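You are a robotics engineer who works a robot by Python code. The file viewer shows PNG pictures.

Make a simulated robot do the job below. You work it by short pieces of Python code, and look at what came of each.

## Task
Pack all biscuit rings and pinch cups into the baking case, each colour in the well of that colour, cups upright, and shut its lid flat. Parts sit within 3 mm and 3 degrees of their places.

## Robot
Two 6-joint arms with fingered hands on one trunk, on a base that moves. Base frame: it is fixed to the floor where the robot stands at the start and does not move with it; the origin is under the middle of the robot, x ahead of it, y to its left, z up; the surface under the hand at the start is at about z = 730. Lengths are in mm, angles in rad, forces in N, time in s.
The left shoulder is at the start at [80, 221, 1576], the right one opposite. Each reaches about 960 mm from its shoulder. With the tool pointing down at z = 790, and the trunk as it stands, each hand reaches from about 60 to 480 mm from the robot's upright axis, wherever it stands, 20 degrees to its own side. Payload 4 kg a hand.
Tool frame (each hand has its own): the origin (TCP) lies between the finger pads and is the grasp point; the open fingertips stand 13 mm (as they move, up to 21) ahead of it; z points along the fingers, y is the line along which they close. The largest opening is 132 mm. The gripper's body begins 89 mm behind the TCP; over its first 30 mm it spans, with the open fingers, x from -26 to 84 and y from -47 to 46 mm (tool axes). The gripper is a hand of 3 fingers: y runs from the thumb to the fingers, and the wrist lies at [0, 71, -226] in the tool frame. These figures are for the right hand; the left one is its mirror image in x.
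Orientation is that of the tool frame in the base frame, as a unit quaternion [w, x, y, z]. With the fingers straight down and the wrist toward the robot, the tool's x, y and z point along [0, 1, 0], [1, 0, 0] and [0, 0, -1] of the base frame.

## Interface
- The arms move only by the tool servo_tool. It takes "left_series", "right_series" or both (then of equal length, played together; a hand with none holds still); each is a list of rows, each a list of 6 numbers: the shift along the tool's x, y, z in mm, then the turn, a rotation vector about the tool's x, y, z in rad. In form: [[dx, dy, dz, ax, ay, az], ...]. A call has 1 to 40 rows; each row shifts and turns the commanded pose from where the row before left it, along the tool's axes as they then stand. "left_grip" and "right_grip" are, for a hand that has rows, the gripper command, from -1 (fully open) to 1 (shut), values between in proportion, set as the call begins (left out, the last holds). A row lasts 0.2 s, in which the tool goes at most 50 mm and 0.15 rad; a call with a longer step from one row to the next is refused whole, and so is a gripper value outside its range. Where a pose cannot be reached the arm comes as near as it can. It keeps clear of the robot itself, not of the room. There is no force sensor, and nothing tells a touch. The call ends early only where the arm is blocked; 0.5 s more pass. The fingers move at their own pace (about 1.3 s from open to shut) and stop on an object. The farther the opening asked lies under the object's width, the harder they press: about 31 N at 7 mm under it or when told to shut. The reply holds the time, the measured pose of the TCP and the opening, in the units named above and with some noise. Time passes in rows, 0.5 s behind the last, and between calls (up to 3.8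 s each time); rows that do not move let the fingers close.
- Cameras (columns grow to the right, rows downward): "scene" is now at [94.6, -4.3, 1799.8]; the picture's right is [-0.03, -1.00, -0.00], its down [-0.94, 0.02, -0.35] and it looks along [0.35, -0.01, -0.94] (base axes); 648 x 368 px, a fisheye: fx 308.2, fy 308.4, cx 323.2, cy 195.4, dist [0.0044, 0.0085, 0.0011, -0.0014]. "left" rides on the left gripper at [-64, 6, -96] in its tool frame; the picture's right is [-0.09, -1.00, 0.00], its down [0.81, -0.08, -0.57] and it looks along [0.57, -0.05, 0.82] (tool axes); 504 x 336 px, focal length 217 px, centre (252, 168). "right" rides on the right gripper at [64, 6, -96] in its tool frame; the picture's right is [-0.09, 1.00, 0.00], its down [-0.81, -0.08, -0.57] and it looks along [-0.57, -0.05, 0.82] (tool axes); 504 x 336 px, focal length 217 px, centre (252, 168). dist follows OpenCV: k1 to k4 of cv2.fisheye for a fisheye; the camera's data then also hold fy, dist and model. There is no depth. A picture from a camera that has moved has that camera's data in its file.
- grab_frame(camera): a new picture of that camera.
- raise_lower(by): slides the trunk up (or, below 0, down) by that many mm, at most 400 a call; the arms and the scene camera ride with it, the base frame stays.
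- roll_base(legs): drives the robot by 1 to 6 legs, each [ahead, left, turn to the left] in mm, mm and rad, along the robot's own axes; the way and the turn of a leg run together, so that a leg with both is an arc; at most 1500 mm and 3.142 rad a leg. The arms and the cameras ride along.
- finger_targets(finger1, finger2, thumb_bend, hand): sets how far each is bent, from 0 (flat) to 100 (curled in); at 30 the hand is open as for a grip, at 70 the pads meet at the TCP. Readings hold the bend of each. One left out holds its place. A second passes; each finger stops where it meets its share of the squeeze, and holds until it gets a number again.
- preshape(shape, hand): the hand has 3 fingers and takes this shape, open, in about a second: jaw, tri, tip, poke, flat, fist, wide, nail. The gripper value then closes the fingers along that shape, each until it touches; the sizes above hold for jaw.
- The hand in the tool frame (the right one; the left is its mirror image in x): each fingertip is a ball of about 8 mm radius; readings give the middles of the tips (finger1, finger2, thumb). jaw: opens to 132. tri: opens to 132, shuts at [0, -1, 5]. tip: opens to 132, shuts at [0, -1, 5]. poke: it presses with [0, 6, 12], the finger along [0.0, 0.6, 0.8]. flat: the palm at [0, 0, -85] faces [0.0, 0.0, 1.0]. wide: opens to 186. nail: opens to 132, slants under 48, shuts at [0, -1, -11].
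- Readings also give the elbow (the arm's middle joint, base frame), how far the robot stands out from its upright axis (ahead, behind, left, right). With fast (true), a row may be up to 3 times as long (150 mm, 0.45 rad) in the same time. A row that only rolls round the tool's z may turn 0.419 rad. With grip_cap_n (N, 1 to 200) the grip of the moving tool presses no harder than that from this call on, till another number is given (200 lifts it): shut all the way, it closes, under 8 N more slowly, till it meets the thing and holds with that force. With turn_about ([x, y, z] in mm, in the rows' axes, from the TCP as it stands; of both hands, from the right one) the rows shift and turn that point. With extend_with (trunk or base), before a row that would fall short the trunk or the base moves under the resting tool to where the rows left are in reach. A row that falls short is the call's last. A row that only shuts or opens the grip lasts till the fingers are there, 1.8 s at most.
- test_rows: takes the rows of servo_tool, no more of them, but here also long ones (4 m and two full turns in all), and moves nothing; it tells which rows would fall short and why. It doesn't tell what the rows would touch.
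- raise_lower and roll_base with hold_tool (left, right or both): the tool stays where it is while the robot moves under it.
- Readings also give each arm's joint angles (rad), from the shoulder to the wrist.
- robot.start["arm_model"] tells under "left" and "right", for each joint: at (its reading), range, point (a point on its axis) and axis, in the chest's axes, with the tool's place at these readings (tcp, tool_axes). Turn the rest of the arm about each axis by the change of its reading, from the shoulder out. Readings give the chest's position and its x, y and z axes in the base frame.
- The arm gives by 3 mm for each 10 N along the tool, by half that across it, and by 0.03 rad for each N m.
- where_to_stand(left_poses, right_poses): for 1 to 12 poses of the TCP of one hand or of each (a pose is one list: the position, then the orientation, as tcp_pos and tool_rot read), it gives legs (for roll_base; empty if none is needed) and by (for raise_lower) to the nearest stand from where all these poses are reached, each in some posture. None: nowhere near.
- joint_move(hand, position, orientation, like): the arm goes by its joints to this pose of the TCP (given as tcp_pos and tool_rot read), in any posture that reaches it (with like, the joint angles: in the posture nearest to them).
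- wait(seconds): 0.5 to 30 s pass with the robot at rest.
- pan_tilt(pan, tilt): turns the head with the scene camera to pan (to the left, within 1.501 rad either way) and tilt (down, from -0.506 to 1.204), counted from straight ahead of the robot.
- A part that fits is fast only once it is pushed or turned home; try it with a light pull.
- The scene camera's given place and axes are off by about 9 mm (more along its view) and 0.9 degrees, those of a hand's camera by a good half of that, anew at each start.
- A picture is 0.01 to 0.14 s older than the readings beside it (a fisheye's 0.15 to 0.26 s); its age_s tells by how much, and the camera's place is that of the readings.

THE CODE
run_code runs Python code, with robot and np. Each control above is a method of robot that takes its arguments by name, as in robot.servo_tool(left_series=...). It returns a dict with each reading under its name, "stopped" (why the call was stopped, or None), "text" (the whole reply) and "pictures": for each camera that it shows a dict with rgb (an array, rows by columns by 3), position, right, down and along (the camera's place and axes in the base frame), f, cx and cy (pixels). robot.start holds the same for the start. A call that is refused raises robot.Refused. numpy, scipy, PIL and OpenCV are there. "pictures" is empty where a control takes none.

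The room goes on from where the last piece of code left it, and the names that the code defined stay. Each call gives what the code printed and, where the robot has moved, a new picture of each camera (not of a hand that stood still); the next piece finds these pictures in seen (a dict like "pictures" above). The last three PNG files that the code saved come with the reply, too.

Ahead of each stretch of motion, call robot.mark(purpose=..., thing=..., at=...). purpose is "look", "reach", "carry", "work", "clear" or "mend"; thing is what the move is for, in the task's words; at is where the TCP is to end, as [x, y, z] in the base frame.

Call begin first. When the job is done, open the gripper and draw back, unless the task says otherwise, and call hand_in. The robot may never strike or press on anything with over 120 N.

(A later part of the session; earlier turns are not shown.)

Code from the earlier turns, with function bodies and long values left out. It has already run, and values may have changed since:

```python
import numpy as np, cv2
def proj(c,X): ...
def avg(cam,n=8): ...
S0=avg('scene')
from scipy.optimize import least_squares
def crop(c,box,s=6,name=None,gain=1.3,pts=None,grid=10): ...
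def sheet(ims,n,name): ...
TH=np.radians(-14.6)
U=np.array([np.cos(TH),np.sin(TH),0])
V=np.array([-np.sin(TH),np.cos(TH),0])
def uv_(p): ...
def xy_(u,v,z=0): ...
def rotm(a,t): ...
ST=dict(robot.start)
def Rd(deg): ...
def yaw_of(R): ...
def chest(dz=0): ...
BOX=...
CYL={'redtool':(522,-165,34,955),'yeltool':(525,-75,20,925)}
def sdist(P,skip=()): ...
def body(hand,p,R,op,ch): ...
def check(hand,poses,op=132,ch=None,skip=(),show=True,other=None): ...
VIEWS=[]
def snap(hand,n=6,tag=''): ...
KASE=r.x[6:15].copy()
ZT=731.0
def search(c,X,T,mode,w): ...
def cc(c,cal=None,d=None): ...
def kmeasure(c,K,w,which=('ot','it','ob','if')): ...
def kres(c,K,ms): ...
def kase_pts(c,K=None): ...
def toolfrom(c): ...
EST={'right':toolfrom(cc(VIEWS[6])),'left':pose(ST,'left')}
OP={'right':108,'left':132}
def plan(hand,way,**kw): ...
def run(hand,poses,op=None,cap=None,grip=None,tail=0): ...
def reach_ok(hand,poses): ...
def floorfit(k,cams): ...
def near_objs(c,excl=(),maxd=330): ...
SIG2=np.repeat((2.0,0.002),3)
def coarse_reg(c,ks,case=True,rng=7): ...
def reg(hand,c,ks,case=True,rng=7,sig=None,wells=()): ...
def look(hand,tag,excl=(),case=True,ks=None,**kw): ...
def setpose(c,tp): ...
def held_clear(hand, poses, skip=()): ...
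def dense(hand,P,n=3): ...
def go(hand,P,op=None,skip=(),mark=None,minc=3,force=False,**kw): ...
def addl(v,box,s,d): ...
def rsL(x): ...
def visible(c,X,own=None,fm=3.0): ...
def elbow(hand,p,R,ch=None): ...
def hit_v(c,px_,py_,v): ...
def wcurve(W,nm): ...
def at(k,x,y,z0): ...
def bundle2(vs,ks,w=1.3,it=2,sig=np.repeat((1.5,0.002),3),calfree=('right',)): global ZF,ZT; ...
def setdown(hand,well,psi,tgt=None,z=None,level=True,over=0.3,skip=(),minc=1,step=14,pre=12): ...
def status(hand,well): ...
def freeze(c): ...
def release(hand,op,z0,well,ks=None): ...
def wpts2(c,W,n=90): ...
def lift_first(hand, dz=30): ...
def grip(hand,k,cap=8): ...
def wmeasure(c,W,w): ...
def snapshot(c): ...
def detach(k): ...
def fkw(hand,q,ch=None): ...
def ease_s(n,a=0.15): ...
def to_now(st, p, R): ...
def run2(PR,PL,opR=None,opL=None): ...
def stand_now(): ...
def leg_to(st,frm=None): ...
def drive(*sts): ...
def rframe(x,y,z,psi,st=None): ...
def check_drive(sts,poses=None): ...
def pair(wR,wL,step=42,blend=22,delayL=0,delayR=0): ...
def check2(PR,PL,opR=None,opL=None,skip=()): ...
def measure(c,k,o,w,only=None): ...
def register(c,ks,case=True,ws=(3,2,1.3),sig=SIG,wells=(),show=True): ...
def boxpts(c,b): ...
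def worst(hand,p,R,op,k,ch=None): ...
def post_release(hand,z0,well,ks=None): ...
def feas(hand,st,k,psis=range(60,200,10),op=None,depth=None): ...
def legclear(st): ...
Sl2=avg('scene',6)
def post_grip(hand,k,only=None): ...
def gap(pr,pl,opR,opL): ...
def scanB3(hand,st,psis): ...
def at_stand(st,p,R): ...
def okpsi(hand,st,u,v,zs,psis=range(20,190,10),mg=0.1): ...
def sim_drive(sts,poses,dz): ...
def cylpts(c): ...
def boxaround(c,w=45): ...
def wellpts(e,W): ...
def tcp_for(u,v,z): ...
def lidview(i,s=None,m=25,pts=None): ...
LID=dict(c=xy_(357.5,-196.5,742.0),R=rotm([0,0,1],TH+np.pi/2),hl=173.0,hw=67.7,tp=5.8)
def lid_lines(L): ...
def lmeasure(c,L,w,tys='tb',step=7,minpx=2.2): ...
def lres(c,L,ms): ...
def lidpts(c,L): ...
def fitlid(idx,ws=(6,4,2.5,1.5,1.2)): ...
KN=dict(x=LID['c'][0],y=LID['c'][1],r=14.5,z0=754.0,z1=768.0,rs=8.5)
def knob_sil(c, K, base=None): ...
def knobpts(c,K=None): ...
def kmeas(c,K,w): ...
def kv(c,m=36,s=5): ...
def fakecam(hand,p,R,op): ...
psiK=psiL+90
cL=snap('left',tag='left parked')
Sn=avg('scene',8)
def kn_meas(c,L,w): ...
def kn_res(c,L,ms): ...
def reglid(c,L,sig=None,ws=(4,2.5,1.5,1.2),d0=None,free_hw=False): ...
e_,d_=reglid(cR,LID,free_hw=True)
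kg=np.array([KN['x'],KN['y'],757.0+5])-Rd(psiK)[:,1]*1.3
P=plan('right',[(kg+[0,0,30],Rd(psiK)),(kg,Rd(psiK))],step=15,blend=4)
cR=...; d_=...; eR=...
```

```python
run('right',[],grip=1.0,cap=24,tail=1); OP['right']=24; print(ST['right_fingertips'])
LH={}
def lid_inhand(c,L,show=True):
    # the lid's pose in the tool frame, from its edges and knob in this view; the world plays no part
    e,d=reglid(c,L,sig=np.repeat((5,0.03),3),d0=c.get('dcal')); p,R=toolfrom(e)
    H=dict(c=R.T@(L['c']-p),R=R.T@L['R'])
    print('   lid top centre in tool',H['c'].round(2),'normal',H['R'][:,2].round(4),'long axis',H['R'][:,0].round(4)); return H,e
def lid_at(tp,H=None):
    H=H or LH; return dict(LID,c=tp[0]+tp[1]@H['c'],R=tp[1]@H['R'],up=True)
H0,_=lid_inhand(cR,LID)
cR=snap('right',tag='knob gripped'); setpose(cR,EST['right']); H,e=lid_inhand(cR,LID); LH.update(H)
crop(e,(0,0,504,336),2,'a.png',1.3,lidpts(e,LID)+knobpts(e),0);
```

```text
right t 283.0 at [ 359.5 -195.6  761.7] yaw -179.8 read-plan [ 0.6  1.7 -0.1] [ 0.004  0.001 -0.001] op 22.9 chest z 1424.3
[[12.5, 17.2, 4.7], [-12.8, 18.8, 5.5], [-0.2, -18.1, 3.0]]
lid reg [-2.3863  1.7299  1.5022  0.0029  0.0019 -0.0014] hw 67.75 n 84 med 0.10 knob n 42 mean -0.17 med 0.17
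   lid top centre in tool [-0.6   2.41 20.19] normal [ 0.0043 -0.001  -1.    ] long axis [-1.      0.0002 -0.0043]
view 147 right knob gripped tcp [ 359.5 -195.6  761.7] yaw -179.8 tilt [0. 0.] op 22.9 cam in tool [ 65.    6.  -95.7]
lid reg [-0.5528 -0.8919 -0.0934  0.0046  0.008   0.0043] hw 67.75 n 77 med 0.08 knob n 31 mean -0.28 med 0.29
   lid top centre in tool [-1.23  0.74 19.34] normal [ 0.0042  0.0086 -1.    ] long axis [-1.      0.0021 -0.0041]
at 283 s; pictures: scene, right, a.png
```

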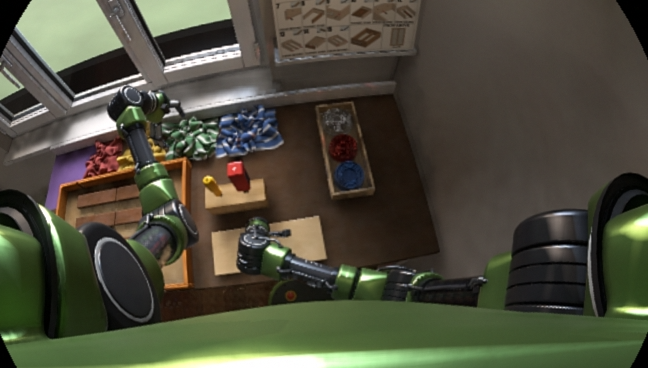

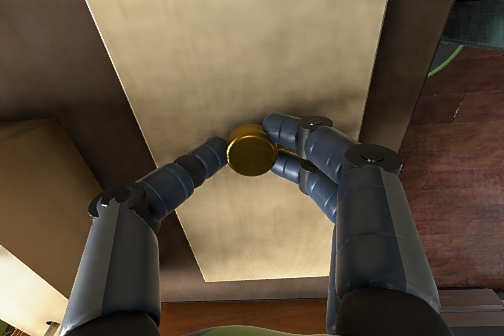

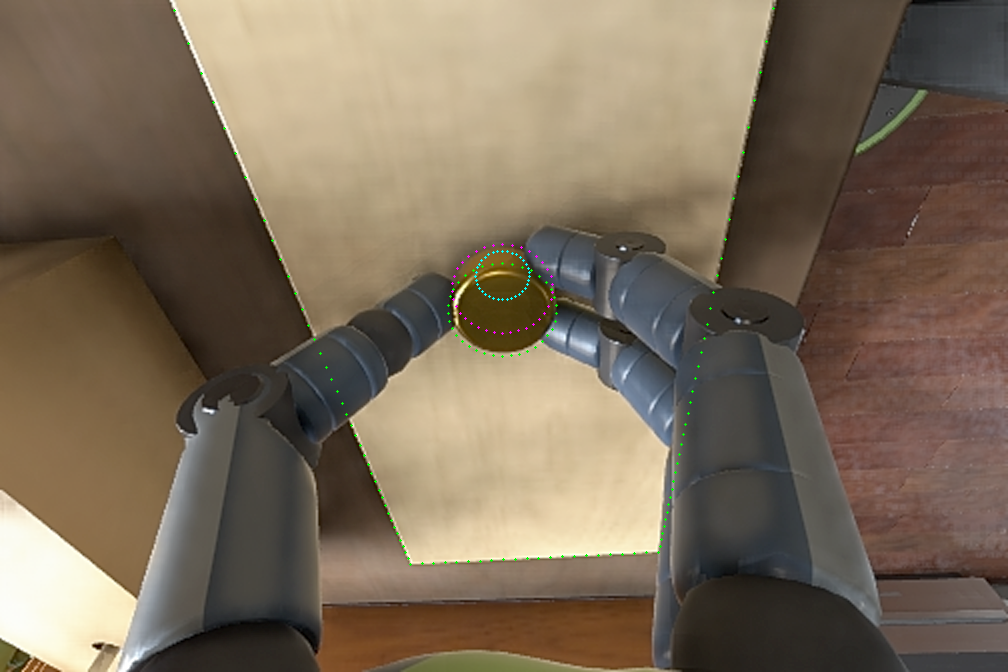

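```python
def lid_outline(L):
    s=np.linspace(-1,1,25); o=np.ones_like(s); Q=np.vstack([np.c_[s*L['hl'],o*L['hw']],np.c_[s*L['hl'],-o*L['hw']],np.c_[o*L['hl'],s*L['hw']],np.c_[-o*L['hl'],s*L['hw']]])
    return L['c']+np.vstack([np.c_[Q,np.zeros(len(Q))],np.c_[Q,np.full(len(Q),-12.)]])@L['R'].T
def lid_clear(P):
    best={}
    for p,R in dense('right',P):
        X=lid_outline(lid_at((p,R)))
        for k,d in sdist(X,('lid','table')).items(): best[k]=min(best.get(k,1e9),round(float(d.min()),1))
        Q=(X-[KASE[0],KASE[1],0])@rotm([0,0,1],-KASE[2]).T; d=np.maximum(np.array([-KASE[3],-KASE[4],700])-Q,Q-np.array([KASE[3],KASE[4],KASE[5]])); best['case']=min(best.get('case',1e9),round(float((np.linalg.norm(np.maximum(d,0),axis=1)+np.minimum(d.max(1),0)).min()),1))
        best['umin']=min(best.get('umin',1e9),round(float((X@U).min())))
    return sorted(best.items(),key=lambda t:t[1])[:4],best['umin']
pR,RR=EST['right']
P=plan('right',[(pR+[0,0,40],RR),(pR+[0,0,66]-30*V,RR)],step=20,blend=14); print(lid_clear(P))
if go('right',P,mark=('carry','lid',[KASE[0],KASE[1],801.5])):
    cR=snap('right',tag='lid lifted'); setpose(cR,EST['right']); H,e=lid_inhand(cR,lid_at(EST['right'])); LH.update(H); print(ST['right_fingertips'])
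    L_=lid_at(toolfrom(e)); crop(e,(0,0,504,336),2,'a.png',1.3,lidpts(e,L_),0)
```

```text
([('block', 51.3), ('case', 54.0), ('redtool', 57.8), ('yeltool', 70.3)], 290)
right n 6 joint margin 0.64 max step 0.06 [('lid', (14, 0)), ('table', (26, 0)), ('block', (62, 0)), ('other', (64, 2)), ('redtool', (74, 0))]
   finger clearance ('lid', 9.4) held clearance (99,)
every row is in reach
right t 284.8 at [ 358.6 -227.5  829.4] yaw -179.8 read-plan [-0.7  0.   1.6] [ 0.007  0.008 -0.001] op 22.2 chest z 1424.3
view 148 right lid lifted tcp [ 358.6 -227.5  829.4] yaw -179.8 tilt [-0.0068  0.0023] op 22.2 cam in tool [ 62.8   6.9 -95.4]
lid reg [-4.8927  1.3698  0.3324  0.0247  0.015   0.0069] hw 67.75 n 82 med 0.11 knob n 32 mean -0.19 med 0.25
   lid top centre in tool [-1.82  0.26 19.8 ] normal [ 0.0195  0.0365 -0.9991] long axis [-0.9998  0.0005 -0.0195]
[[12.5, 17.2, 4.7], [-12.8, 18.8, 5.5], [-0.2, -18.1, 3.0]]
at 285 s; pictures: scene, right, a.png
```

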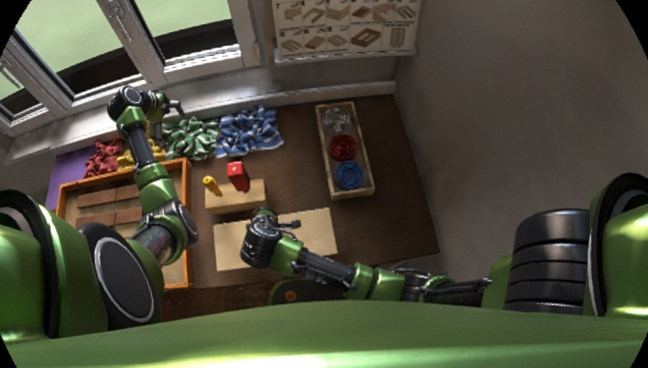

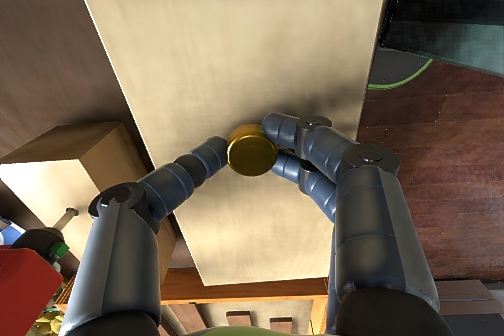

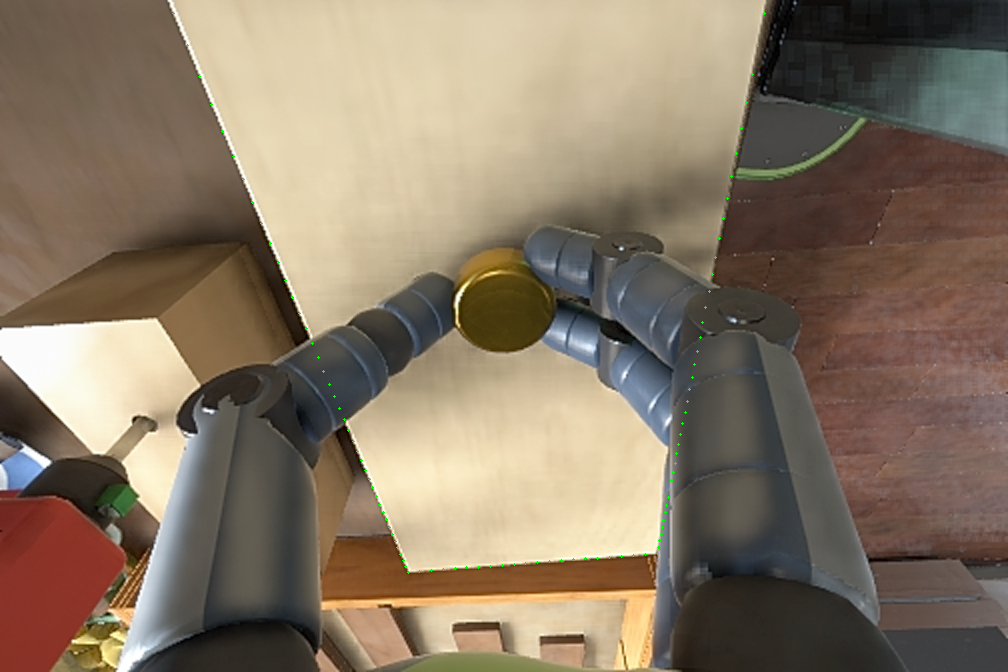

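```python
def tool_for(c,R,H=None):
    H=H or LH; Rt=R@H['R'].T; return c-Rt@H['c'],Rt
def lid_R(psi): return rotm([0,0,1],TH+np.radians(psi))
aK=np.degrees(KASE[2]-TH); cK=np.array([KASE[0],KASE[1],782.1])-0.5*U; print(aK,uv_(cK))
cur=lid_at(EST['right']); a0=np.degrees(np.arctan2(cur['R'][1,0],cur['R'][0,0])-TH); print(uv_(cur['c']),a0)
way=[tool_for(xy_(365,-350,815),lid_R(a0-8)),tool_for(xy_(440,-440,816),lid_R(a0-48)),tool_for(cK-70*U+35*V+[0,0,23],lid_R(aK))]
P=plan('right',way,step=30,astep=0.09,blend=28); print(len(P),lid_clear(P))
check('right',P,30,other=[body('left',*EST['left'],104,chest())[0]]); reach_ok('right',P)
```

```text
-0.6424848088013682 [ 645.6 -486.3  782.1]
[ 359.1 -225.7  807.9] 90.28220433371102
27 ([('block', -4.9), ('case', 17.0), ('redtool', 24.8), ('yeltool', 61.0)], 256)
right n 27 joint margin 0.20 max step 0.07 [('lid', (73, 0)), ('block', (78, 0)), ('table', (81, 25)), ('other', (84, 0)), ('redtool', (87, 0))]
every row is in reach
at 285 s; pictures: scene
```

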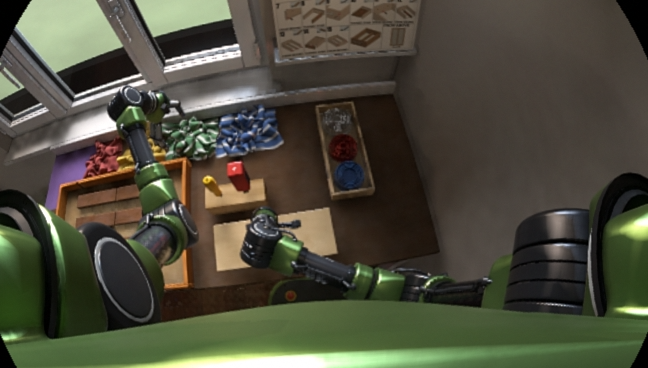

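```python
way=[tool_for(xy_(360,-400,815),lid_R(a0-4)),tool_for(xy_(430,-475,816),lid_R(a0-46)),tool_for(cK-70*U+35*V+[0,0,23],lid_R(aK))]
P=plan('right',way,step=32,astep=0.095,blend=30); lc=lid_clear(P); print(len(P),lc)
mm,near=check('right',P,30,other=[body('left',*EST['left'],104,chest())[0]]); ok=reach_ok('right',P)
if ok and min(v for k,v in lc[0] if k!='case')>20 and dict(lc[0]).get('case',99)>14:
    run('right',P)
    cA=snap('right',n=10,tag='lid at A'); cL=snap('left',n=8,tag='left sees lid at A'); print(ST['right_fingertips'])
    setpose(cA,EST['right']); H,e=lid_inhand(cA,lid_at(EST['right'])); LH.update(H); cA.pop('dcal')
    eA=cc(cA); crop(eA,(0,0,504,336),2,'a.png',1.6,lidpts(eA,lid_at(toolfrom(eA)))+kase_pts(eA,KASE),0); crop(cc(cL),(180,230,400,336),5,'b.png',1.6,None,0)
```

```text
28 ([('case', 17.0), ('block', 27.1), ('redtool', 48.7), ('yeltool', 67.1)], 252)
right n 28 joint margin 0.20 max step 0.08 [('lid', (73, 0)), ('block', (78, 0)), ('rwall', (80, 7)), ('table', (81, 26)), ('other', (84, 0))]
every row is in reach
right t 290.8 at [ 574.4 -452.5  822. ] yaw 89.3 read-plan [ 0.1 -0.3 -2.9] [ 0.01   0.002 -0.001] op 22.1 chest z 1425.0
view 149 right lid at A tcp [ 574.4 -452.5  822. ] yaw 89.3 tilt [-0.0114  0.0499] op 22.1 cam in tool [ 64.2   5.3 -96.1]
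view 150 left left sees lid at A tcp [718.2  43.2 918.1] yaw 151.9 tilt [-0.0018 -0.0008] op 104.0 cam in tool [-63.6   6.7 -95.6]
[[12.2, 15.6, 4.7], [-12.8, 18.8, 5.5], [-0.2, -18.1, 3.0]]
lid reg [ 0.8126  0.6467 -2.0155 -0.0103 -0.0099  0.0016] hw 67.75 n 77 med 0.09 knob n 31 mean -0.38 med 0.45
   lid top centre in tool [-1.52  0.45 19.97] normal [ 0.0161  0.0372 -0.9992] long axis [-0.9999  0.007  -0.0158]
Traceback (most recent call last):
  File "code198", line 8, in <module>
    eA=cc(cA); crop(eA,(0,0,504,336),2,'a.png',1.6,lidpts(eA,lid_at(toolfrom(eA)))+kase_pts(eA,KASE),0); crop(cc(cL),(180,230,400,336),5,'b.png',1.6,None,0)
                                                   ~~~~~~~~~~~~~~~~~~~~~~~~~~~~~~~^~~~~~~~~~~~~~~~~~
TypeError: can only concatenate list (not "tuple") to list
at 291 s; pictures: scene, right
```

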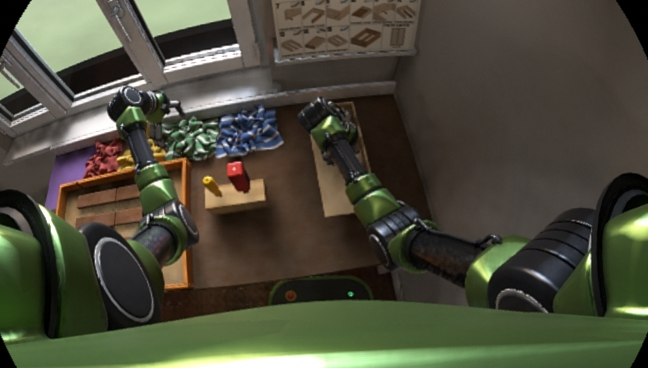

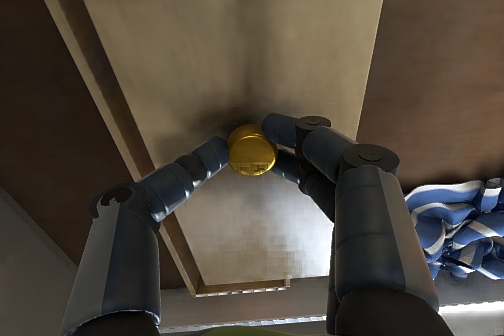

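```python
eA=cc(cA); crop(eA,(0,0,504,336),3,'a.png',1.7,lidpts(eA,lid_at(toolfrom(eA)))+[kase_pts(eA,KASE)],0); crop(cc(cL),(180,230,400,336),5,'b.png',1.6,None,0);
```

```text
at 291 s; pictures: a.png, b.png
```

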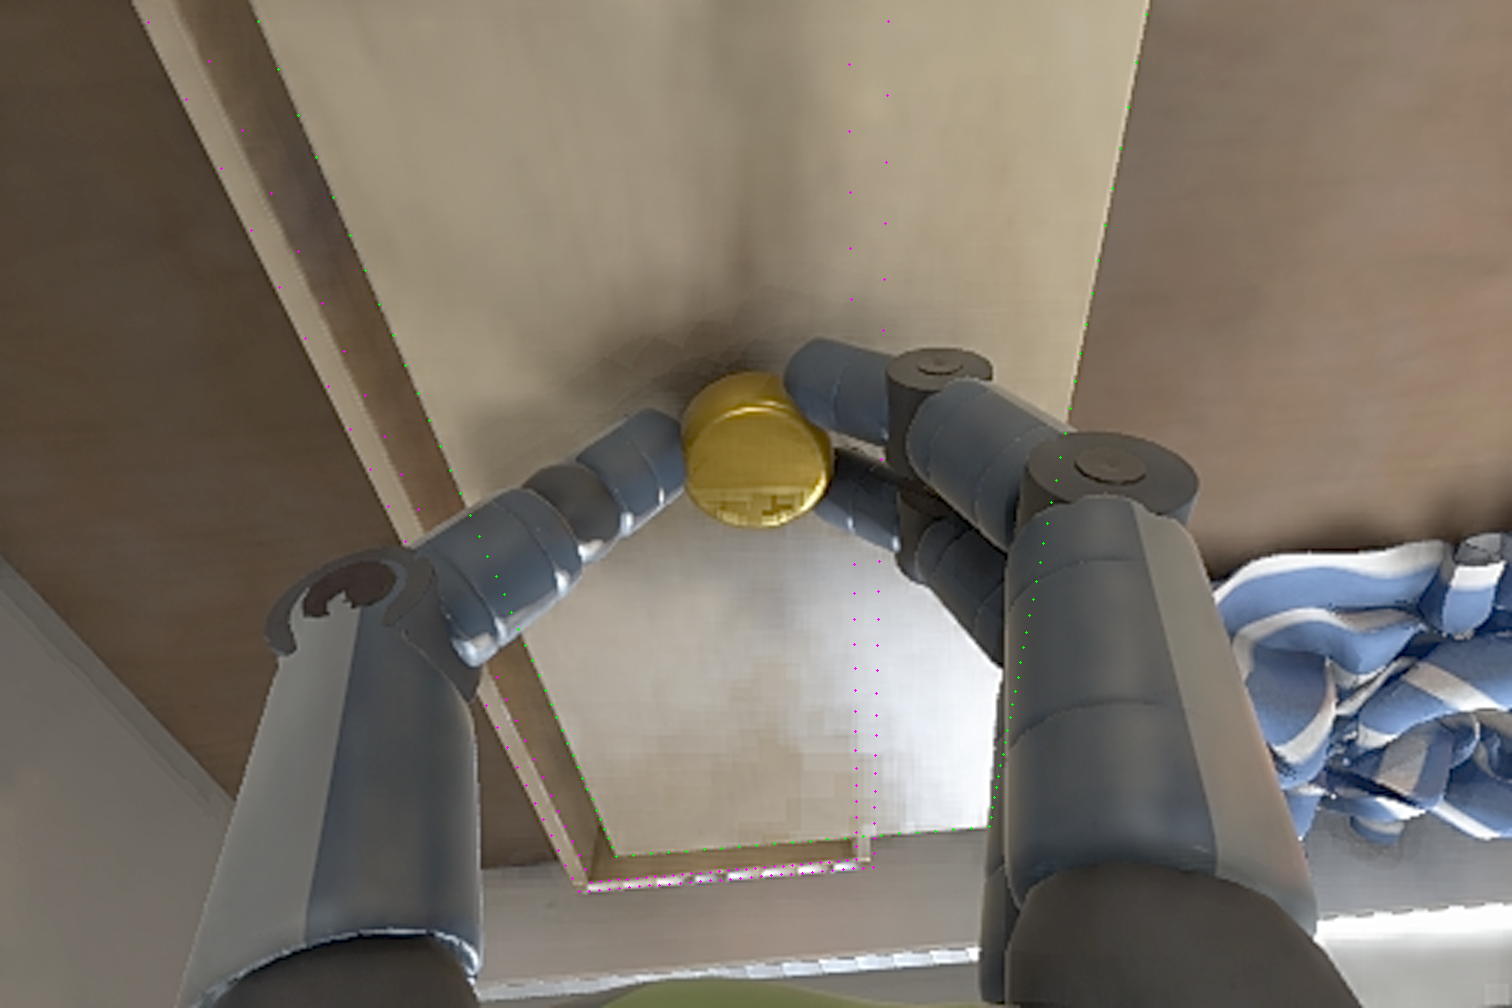

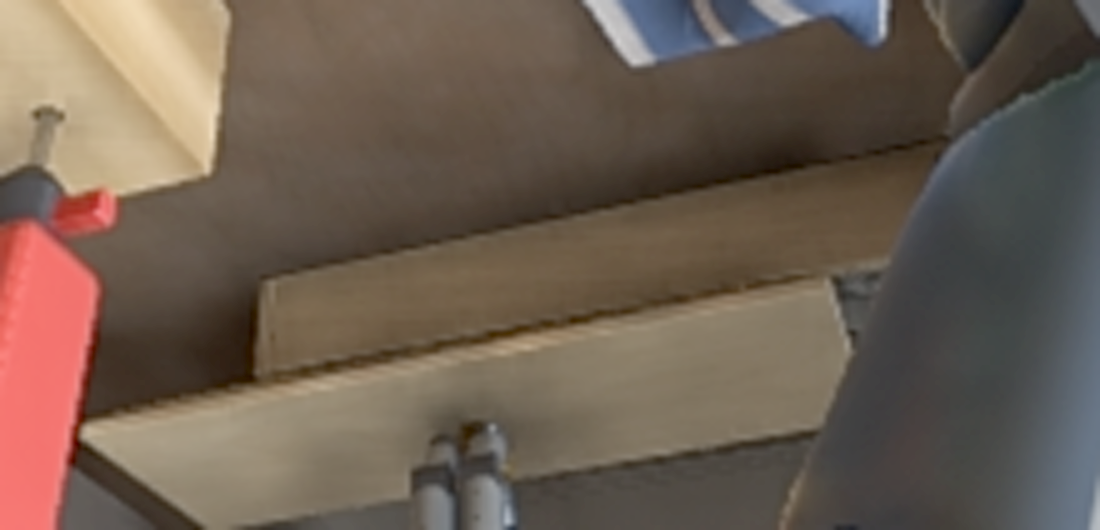

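```python
_visible_old=globals().get('_visible_old',visible)
def visible(c,X,own=None,fm=3.0):
    ok=_visible_old(c,X,own,fm); L=c.get('lid')
    if L is not None:
        C=L['R'].T@(c['position']-L['c']); Q=(X-L['c'])@L['R']; t=C[2]/(C[2]-Q[:,2]); q=C+t[:,None]*(Q-C)
        ok&=~((Q[:,2]<-3)&(abs(q[:,0])<L['hl']+6)&(abs(q[:,1])<L['hw']+3.5))
    return ok
def regcase(c,sig,ws=(6,4,2.5,1.5,1.2),d0=None,K=None):
    K=KASE if K is None else K; d=np.zeros(6) if d0 is None else d0.copy()
    for w in ws:
        e=cc(c,d=d); e['objs']={}; e['lid']=lid_at(toolfrom(e)); M=kmeasure(e,K,w,('ot','it'))
        r=least_squares(lambda x:np.r_[kres(cc(c,d=x),K,M),np.tile(x/sig*0.6/8,64)],d+0.2*sig,loss='soft_l1',f_scale=0.4,x_scale=sig); d=r.x
    e=cc(c,d=d); print('case reg',d.round(4),[(a[:2]+b,len(t),round(float(np.median(kres(e,K,[(a,b,t,q,n,wt)]))),2)) for a,b,t,q,n,wt in M]); return e,d
eA,dA=regcase(cA,SIG2,d0=np.array([2.0,0,0,0,0,0])); tpA=toolfrom(eA); print(uv_(tpA[0]),(tpA[0]-cA['tcp'][0]).round(1),yaw_of(tpA[1]),tpA[1][:2,2].round(4))
from scipy.ndimage import gaussian_filter, map_coordinates
GU,GV=np.meshgrid(np.arange(480,870,1.0),np.arange(-735,-225,1.0),indexing='ij'); GX=GU[...,None]*U+GV[...,None]*V+np.array([0,0,ZT])
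def bandpass(c):
    if 'bp' not in c:
        g=np.log(c['rgb'].astype(np.float32).mean(2)+3); c['bp']=gaussian_filter(g,0.8)-gaussian_filter(g,4.0)
    return c['bp']
def tex(c):
    q=proj(c,GX); return map_coordinates(bandpass(c),[q[...,1],q[...,0]],order=1,cval=0)
ims=[np.repeat(np.clip(128+tex(e)*2500,0,255).astype(np.uint8)[::-1,::-1,None],3,2) for e in (eA,cc(VIEWS[130]),cc(VIEWS[126]),cc(VIEWS[98]),cc(VIEWS[109]),cc(VIEWS[135]))]
sheet(ims,3,'a.png')
```

```text
case reg [ 1.2147 -0.7117 -0.3865 -0.0001 -0.0004  0.0006] [('NRFRot', 33, -0.09), ('NRFRit', 34, 0.05), ('FRFLot', 19, -0.08), ('FRFLit', 17, 0.17)]
[ 573.3 -450.7  822.4] [-0.6  2.1  0.4] 89.30413087665129 [-0.0124  0.0505]
at 291 s; pictures: a.png
```

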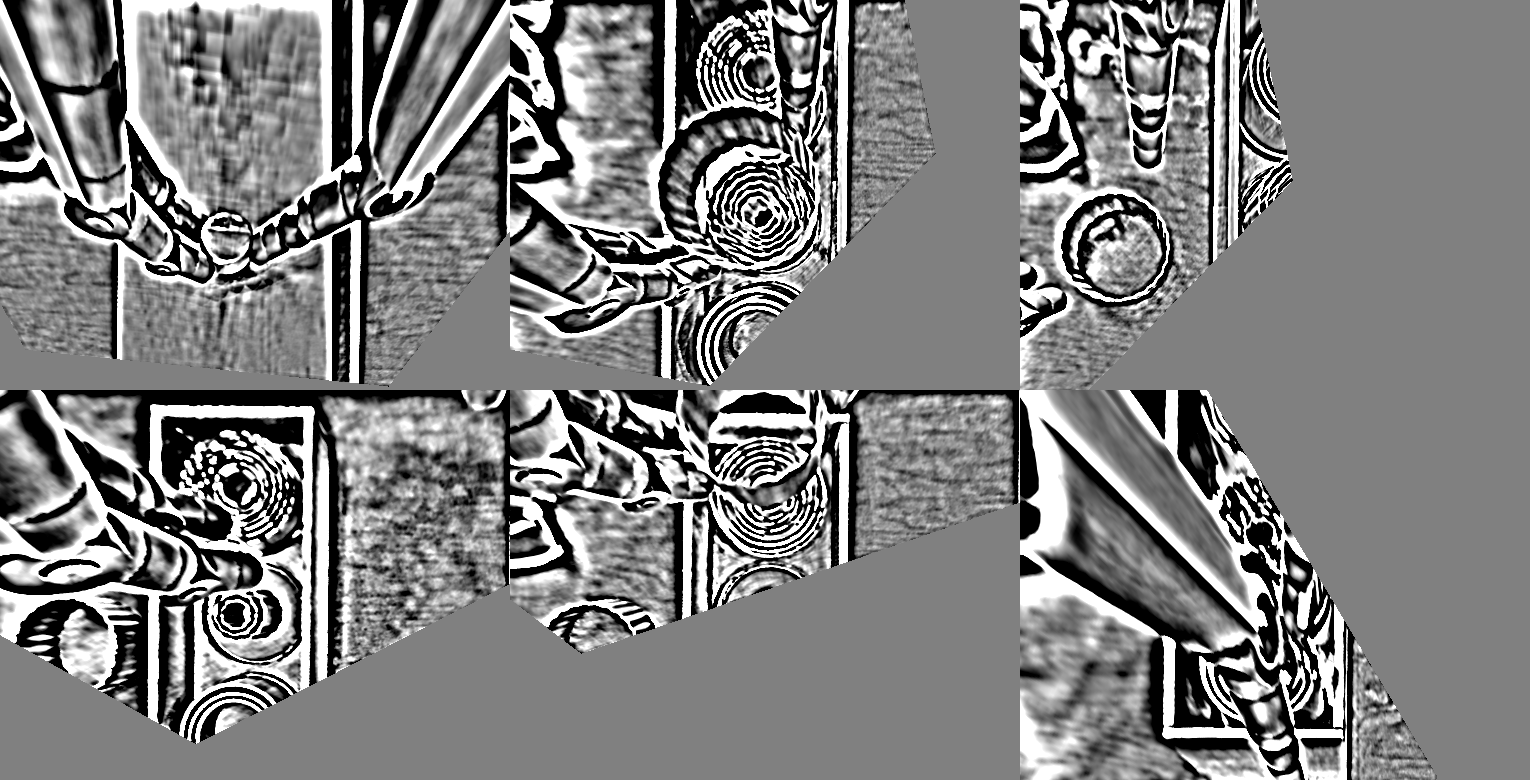

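```python
from scipy.ndimage import binary_erosion
def texmask(c,objs=None):
    t=dict(c); 
    if objs is not None: t['objs']=objs
    X=GX[::3,::3].reshape(-1,3); ok=visible(t,X,None,fm=6).reshape(GX[::3,::3].shape[:2])
    ok&=((GV[::3,::3]<-566)&(GV[::3,::3]>-718))|((GV[::3,::3]>-408)&((GU[::3,::3]<655)|(GV[::3,::3]<-305)))
    ok&=GU[::3,::3]<855
    ok=binary_erosion(ok,iterations=3); return np.kron(ok,np.ones((3,3),bool))[:GX.shape[0],:GX.shape[1]]
def shiftfit(Ta,Ma,Tb,Mb,rng=4):
    M=Ma&Mb
    if M.sum()<1500: return None
    a=np.clip(Ta,-.03,.03); b=np.clip(Tb,-.03,.03); S=np.zeros((2*rng+1,2*rng+1))
    for i in range(-rng,rng+1):
        for j in range(-rng,rng+1): S[i+rng,j+rng]=np.corrcoef(a[M],np.roll(b,(-i,-j),(0,1))[M])[0,1]
    i,j=np.unravel_index(S.argmax(),S.shape); i=np.clip(i,1,2*rng-1); j=np.clip(j,1,2*rng-1)
    f=lambda l,m,r_:0.5*(l-r_)/(l-2*m+r_)
    return (round(i-rng+f(*S[i-1:i+2,j]),2),round(j-rng+f(*S[i,j-1:j+2]),2),round(S.max(),2),int(M.sum()),round(float(-(S[i,j-1]-2*S[i,j]+S[i,j+1])),3))
eA['lid']=lid_at(tpA); eA['objs']={}; TA=tex(eA); MA=texmask(eA)
TEXV={}
for i in (61,63,111,112,120,122,125,126,128,130,131,132,133,81,83,91,98,109):
    c=VIEWS[i]; e=cc(c); objs={k:dict(o) for k,o in c['objs'].items()} if 'objs' in c else {}
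    # pieces that lay on the table or were held at that time
    for k,(u,v,r_,last) in dict(R1=(614.5,-327.6,46.2,129),S1=(762,-640,49,93),S2=(580,-635,43.5,85)).items():
        if i<=last: objs[k+'t']=dict(x=xy_(u,v)[0],y=xy_(u,v)[1],r=r_+6,t=r_,h=30,z0=ZT)
    if c['op']<100 and i not in (81,83,91,126,128,98):
        b=toolfrom(e)[0]; objs['held']=dict(x=b[0],y=b[1],r=c['op']/2+6,t=6,h=32,z0=b[2]-28)
    T=tex(e); M=texmask(e,objs)
    for o in objs.values():
        if o['z0']<731: M&=np.hypot(GX[...,0]-o['x'],GX[...,1]-o['y'])>o['r']+14
    TEXV[i]=(T,M)
    print(i,c['tag'],'right',shiftfit(TA,MA&(GV<-500),T,M),'left',shiftfit(TA,MA&(GV>-500),T,M))
```

```text
61 R3 over R6 right None left None
63 R3 down right None left None
111 R5 over R3 right None left None
112 R5 down right None left None
120 R2 over R7 right None left None
122 R2 down right None left None
125 R2 released right None left None
126 over R1 right None left (np.float64(0.1), np.float64(-0.39), np.float64(0.67), 1672, 0.067)
128 around R1 right None left None
130 R1 over R2 right None left None
131 R1 low right None left None
132 R1 down right None left None
133 R1 released right None left None
81 over S2 right (np.float64(0.19), np.float64(-0.04), np.float64(0.5), 3423, 0.019) left None
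83 around S2 right (np.float64(0.16), np.float64(-0.09), np.float64(0.42), 1722, 0.038) left None
91 over S1 right None left None
98 right travel3 right (np.float64(0.39), np.float64(-0.39), np.float64(0.45), 2340, 0.027) left None
109 right back at case 3 right None left None
at 291 s; pictures: none, as the robot has not moved
```

```python
EST['right']=(tpA[0].copy(),tpA[1].copy())
pB=tool_for(cK+np.array([0,0,9.5]),lid_R(aK))
print(uv_(pB[0]),yaw_of(pB[1]),pB[1][:,2])
P=plan('right',[pB],step=18)
print(len(P),lid_clear(P))
print([uv_(p) for p,R in P])
```

```text
[ 644.4 -487.5  811.6] 88.9534056434071 [-0.00543849  0.04014236 -0.99917917]
7 ([('case', 3.5), ('upstand', 53.1), ('cloth', 105.8), ('backwall', 126.1)], 403)
[array([ 577.9, -453. ,  821.7]), array([ 589.8, -459.2,  819.9]), array([ 602.5, -465.8,  817.9]), array([ 615.2, -472.3,  816. ]), array([ 627.9, -478.9,  814.1]), array([ 639.9, -485.1,  812.2]), array([ 644.4, -487.5,  811.6])]
at 291 s; pictures: none, as the robot has not moved
```

```python
ok=go('right',P,skip=('lid','case'),mark=('carry','lid',pB[0]),tail=1)
if ok:
    cB=snap('right',8,'lid hover B'); cBl=snap('left',8,'lid hover B'); sB=avg('scene',8)
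    from PIL import Image
    Image.fromarray(np.clip(cB['rgb'],0,255).astype(np.uint8)).resize((1512,1008),Image.LANCZOS).save('B.png')
    Image.fromarray(np.clip(cBl['rgb'],0,255).astype(np.uint8)).resize((1512,1008),Image.LANCZOS).save('Bl.png')
    Image.fromarray(np.clip(sB['rgb'],0,255).astype(np.uint8)).resize((1944,1104),Image.LANCZOS).save('Bs.png')
```

```text
right n 7 joint margin 0.21 max step 0.07 [('table', (68, 6)), ('ledge', (131, 6)), ('board', (139, 6)), ('rwall', (146, 6)), ('lid', (164, 0))]
   finger clearance ('R5', 30.6) held clearance (99,)
every row is in reach
right t 292.6 at [ 645.4 -488.7  811.3] yaw 88.9 read-plan [ 0.7 -1.4 -0.3] [-0.003  0.004 -0.   ] op 22.0 chest z 1425.0
view 151 right lid hover B tcp [ 645.4 -488.7  811.3] yaw 88.9 tilt [-0.009   0.0376] op 22.0 cam in tool [ 65.1   6.5 -96. ]
view 152 left lid hover B tcp [718.2  43.1 918.2] yaw 151.9 tilt [-0.0018 -0.0008] op 104.0 cam in tool [-63.7   6.7 -95.6]
at 293 s; pictures: scene, right, B.png, Bl.png, Bs.png
```

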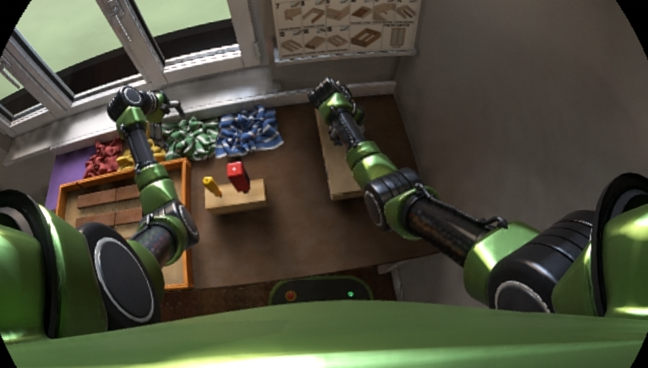

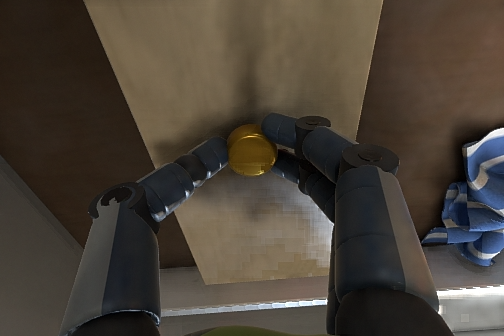

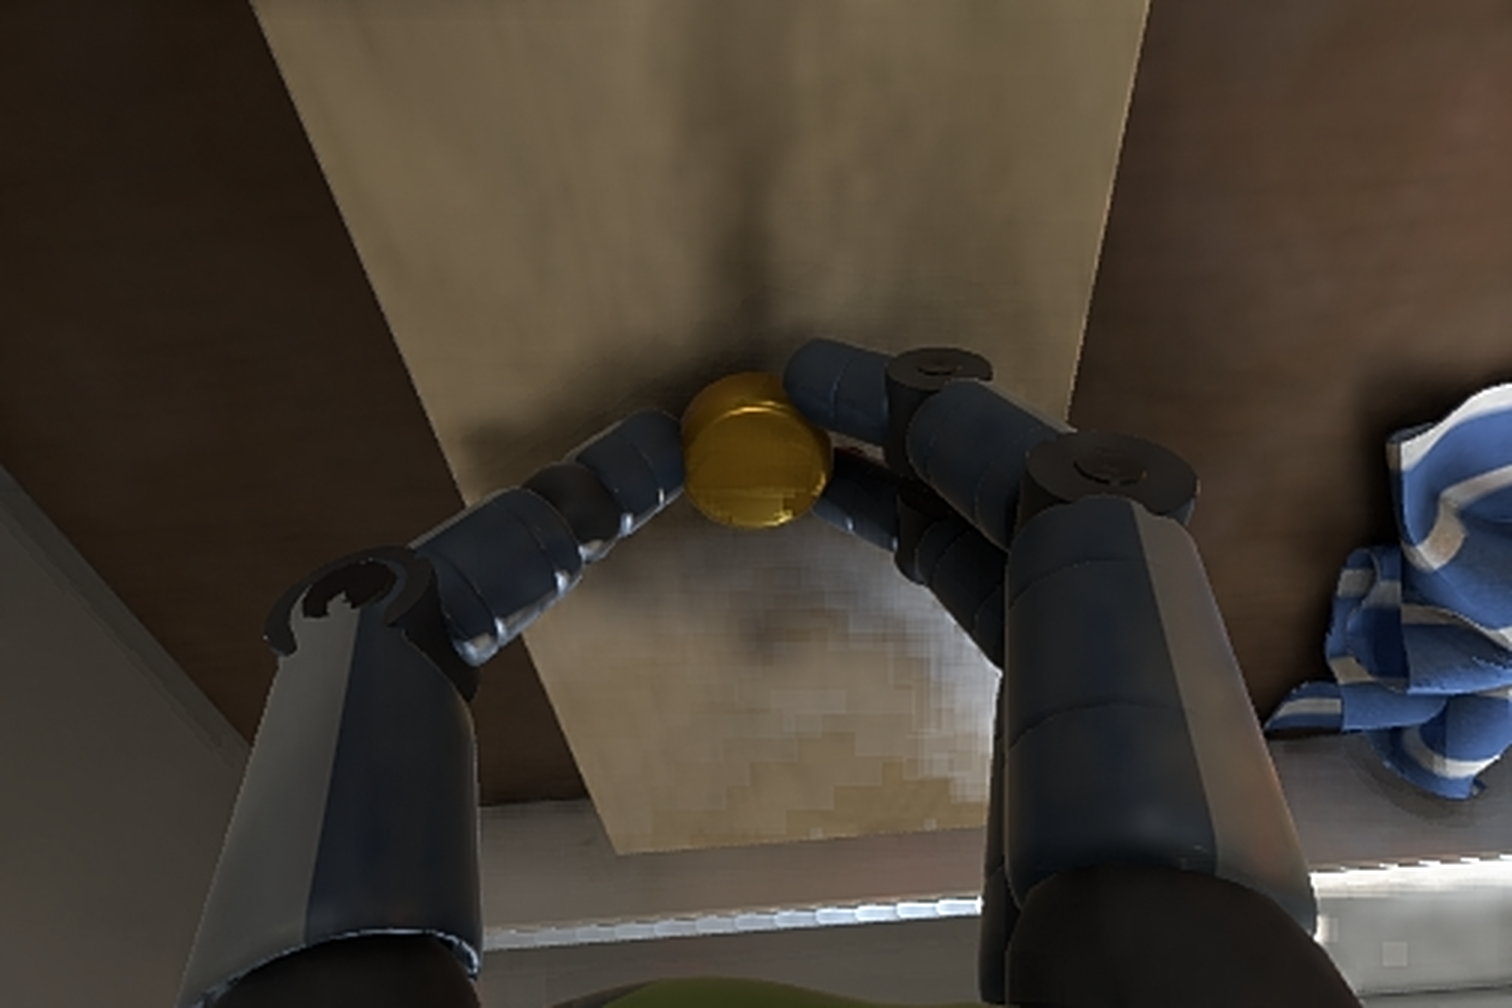

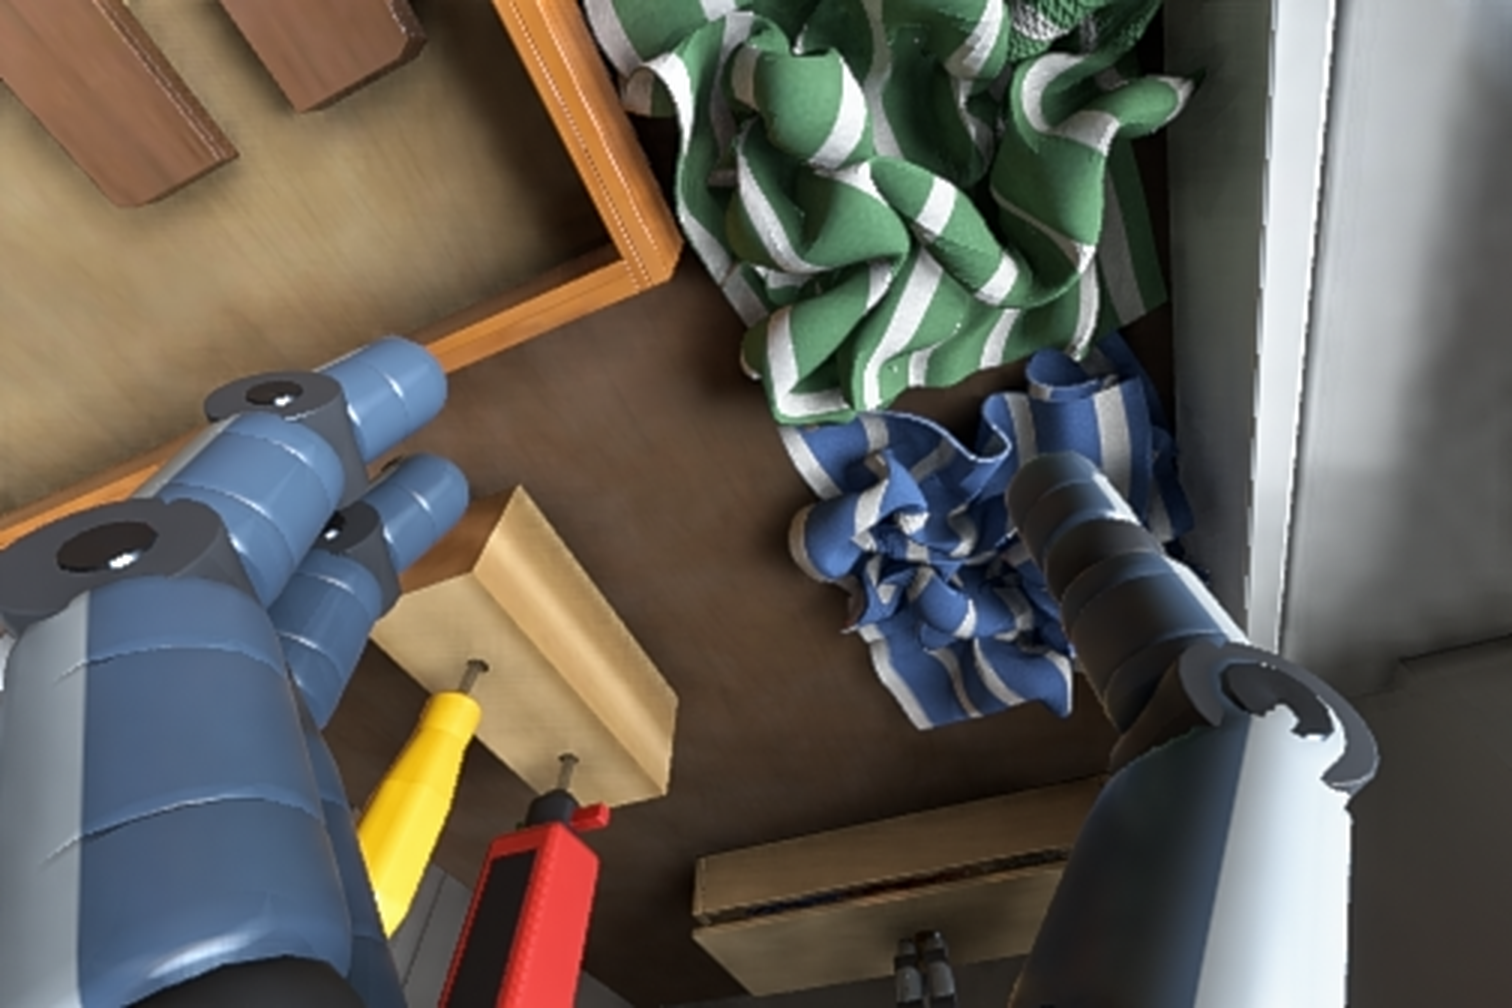

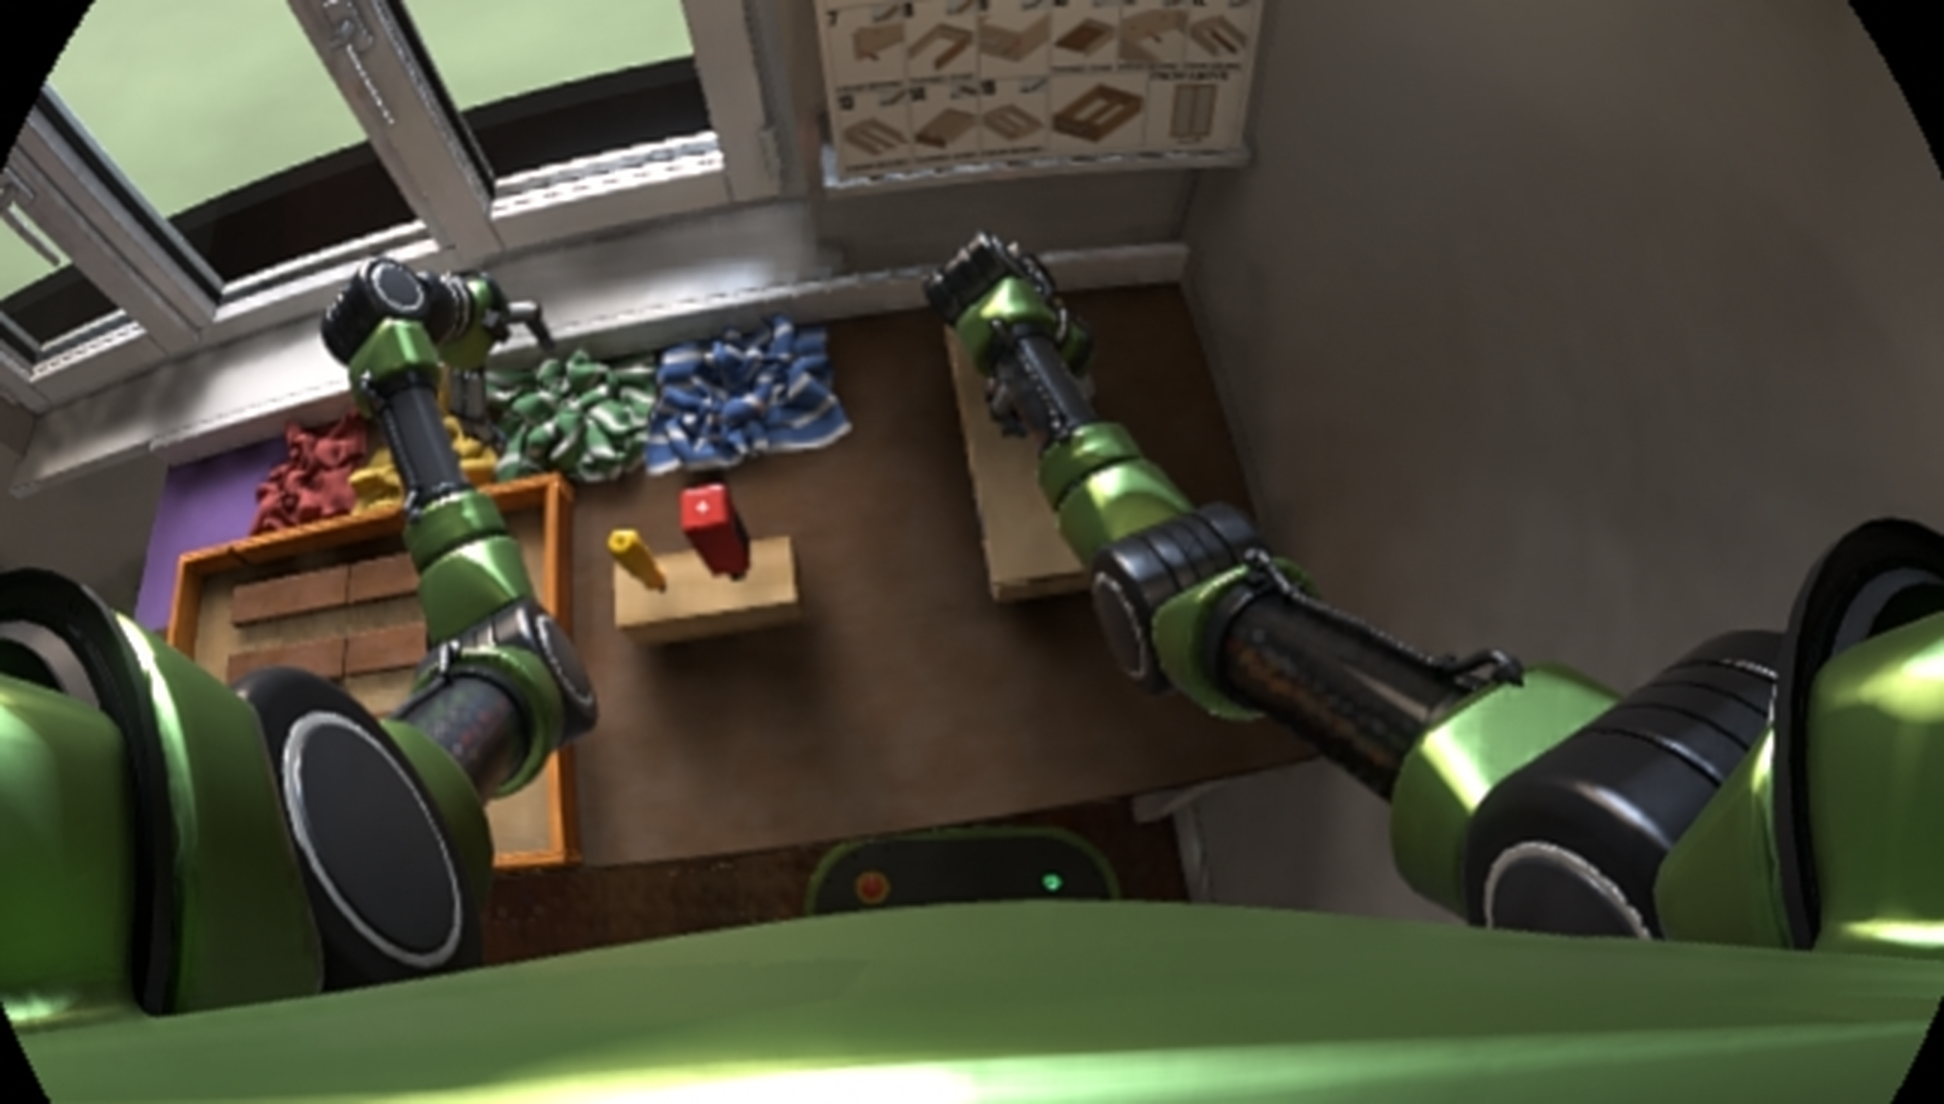

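```python
eB=setpose(cB,EST['right']); H,e_=lid_inhand(cB,lid_at(EST['right']))
print(LH)
eB=setpose(cB,EST['right']); eB['lid']=lid_at(EST['right'],H); eB['objs']={}
TB=tex(eB); MB=texmask(eB)
for nm,m in [('all',np.ones_like(MB)),('right',GV<-566),('left',GV>-408),('right near',(GV<-566)&(GU<640)),('right far',(GV<-566)&(GU>=640)),('left near',(GV>-408)&(GU<640)),('left far',(GV>-408)&(GU>=640))]:
    print(nm,shiftfit(TA,MA&m,TB,MB))
print(GU.shape,GU[0,0],GU[1,0],GV[0,0],GV[0,1])
cBl=snap('left',24,'lid hover B')
im=np.clip(cBl['rgb'],0,255).astype(np.uint8)[250:336,220:380]
Image.fromarray((255*(im/255.)**0.7).astype(np.uint8)).resize((1600,860),Image.BICUBIC).save('Bl.png')
def tv(T,M): return (np.clip(T/0.03,-1,1)*127+128)*M
Image.fromarray(np.hstack([tv(TA,MA),tv(TB,MB)]).astype(np.uint8)[::-1,::-1]).resize((TA.shape[1]*4,TA.shape[0]*2)).save('T.png')
```

```text
lid reg [-0.6763 -0.6093  0.1297 -0.0042  0.0048 -0.0027] hw 67.75 n 78 med 0.08 knob n 32 mean -0.30 med 0.38
   lid top centre in tool [-1.6   0.35 19.99] normal [ 0.013   0.0352 -0.9993] long axis [-0.9999  0.0055 -0.0128]
{'c': array([-1.51690738,  0.44599153, 19.96744108]), 'R': array([[-0.99985032,  0.00645464,  0.01605236],
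       [ 0.0070481 ,  0.99928325,  0.03719284],
       [-0.01580079,  0.03730042, -0.99917917]])}
all (np.float64(0.41), np.float64(0.7), np.float64(0.8), 8010, 0.051)
right (np.float64(0.43), np.float64(0.71), np.float64(0.8), 7713, 0.051)
left None
right near (np.float64(0.5), np.float64(0.51), np.float64(0.77), 4461, 0.057)
right far (np.float64(0.34), np.float64(1.05), np.float64(0.84), 3252, 0.042)
left near None
left far None
(390, 510) 480.0 481.0 -735.0 -734.0
view 153 left lid hover B tcp [718.2  43.1 918.2] yaw 151.9 tilt [-0.0018 -0.0008] op 104.0 cam in tool [-63.7   6.7 -95.6]
at 293 s; pictures: Bl.png
```

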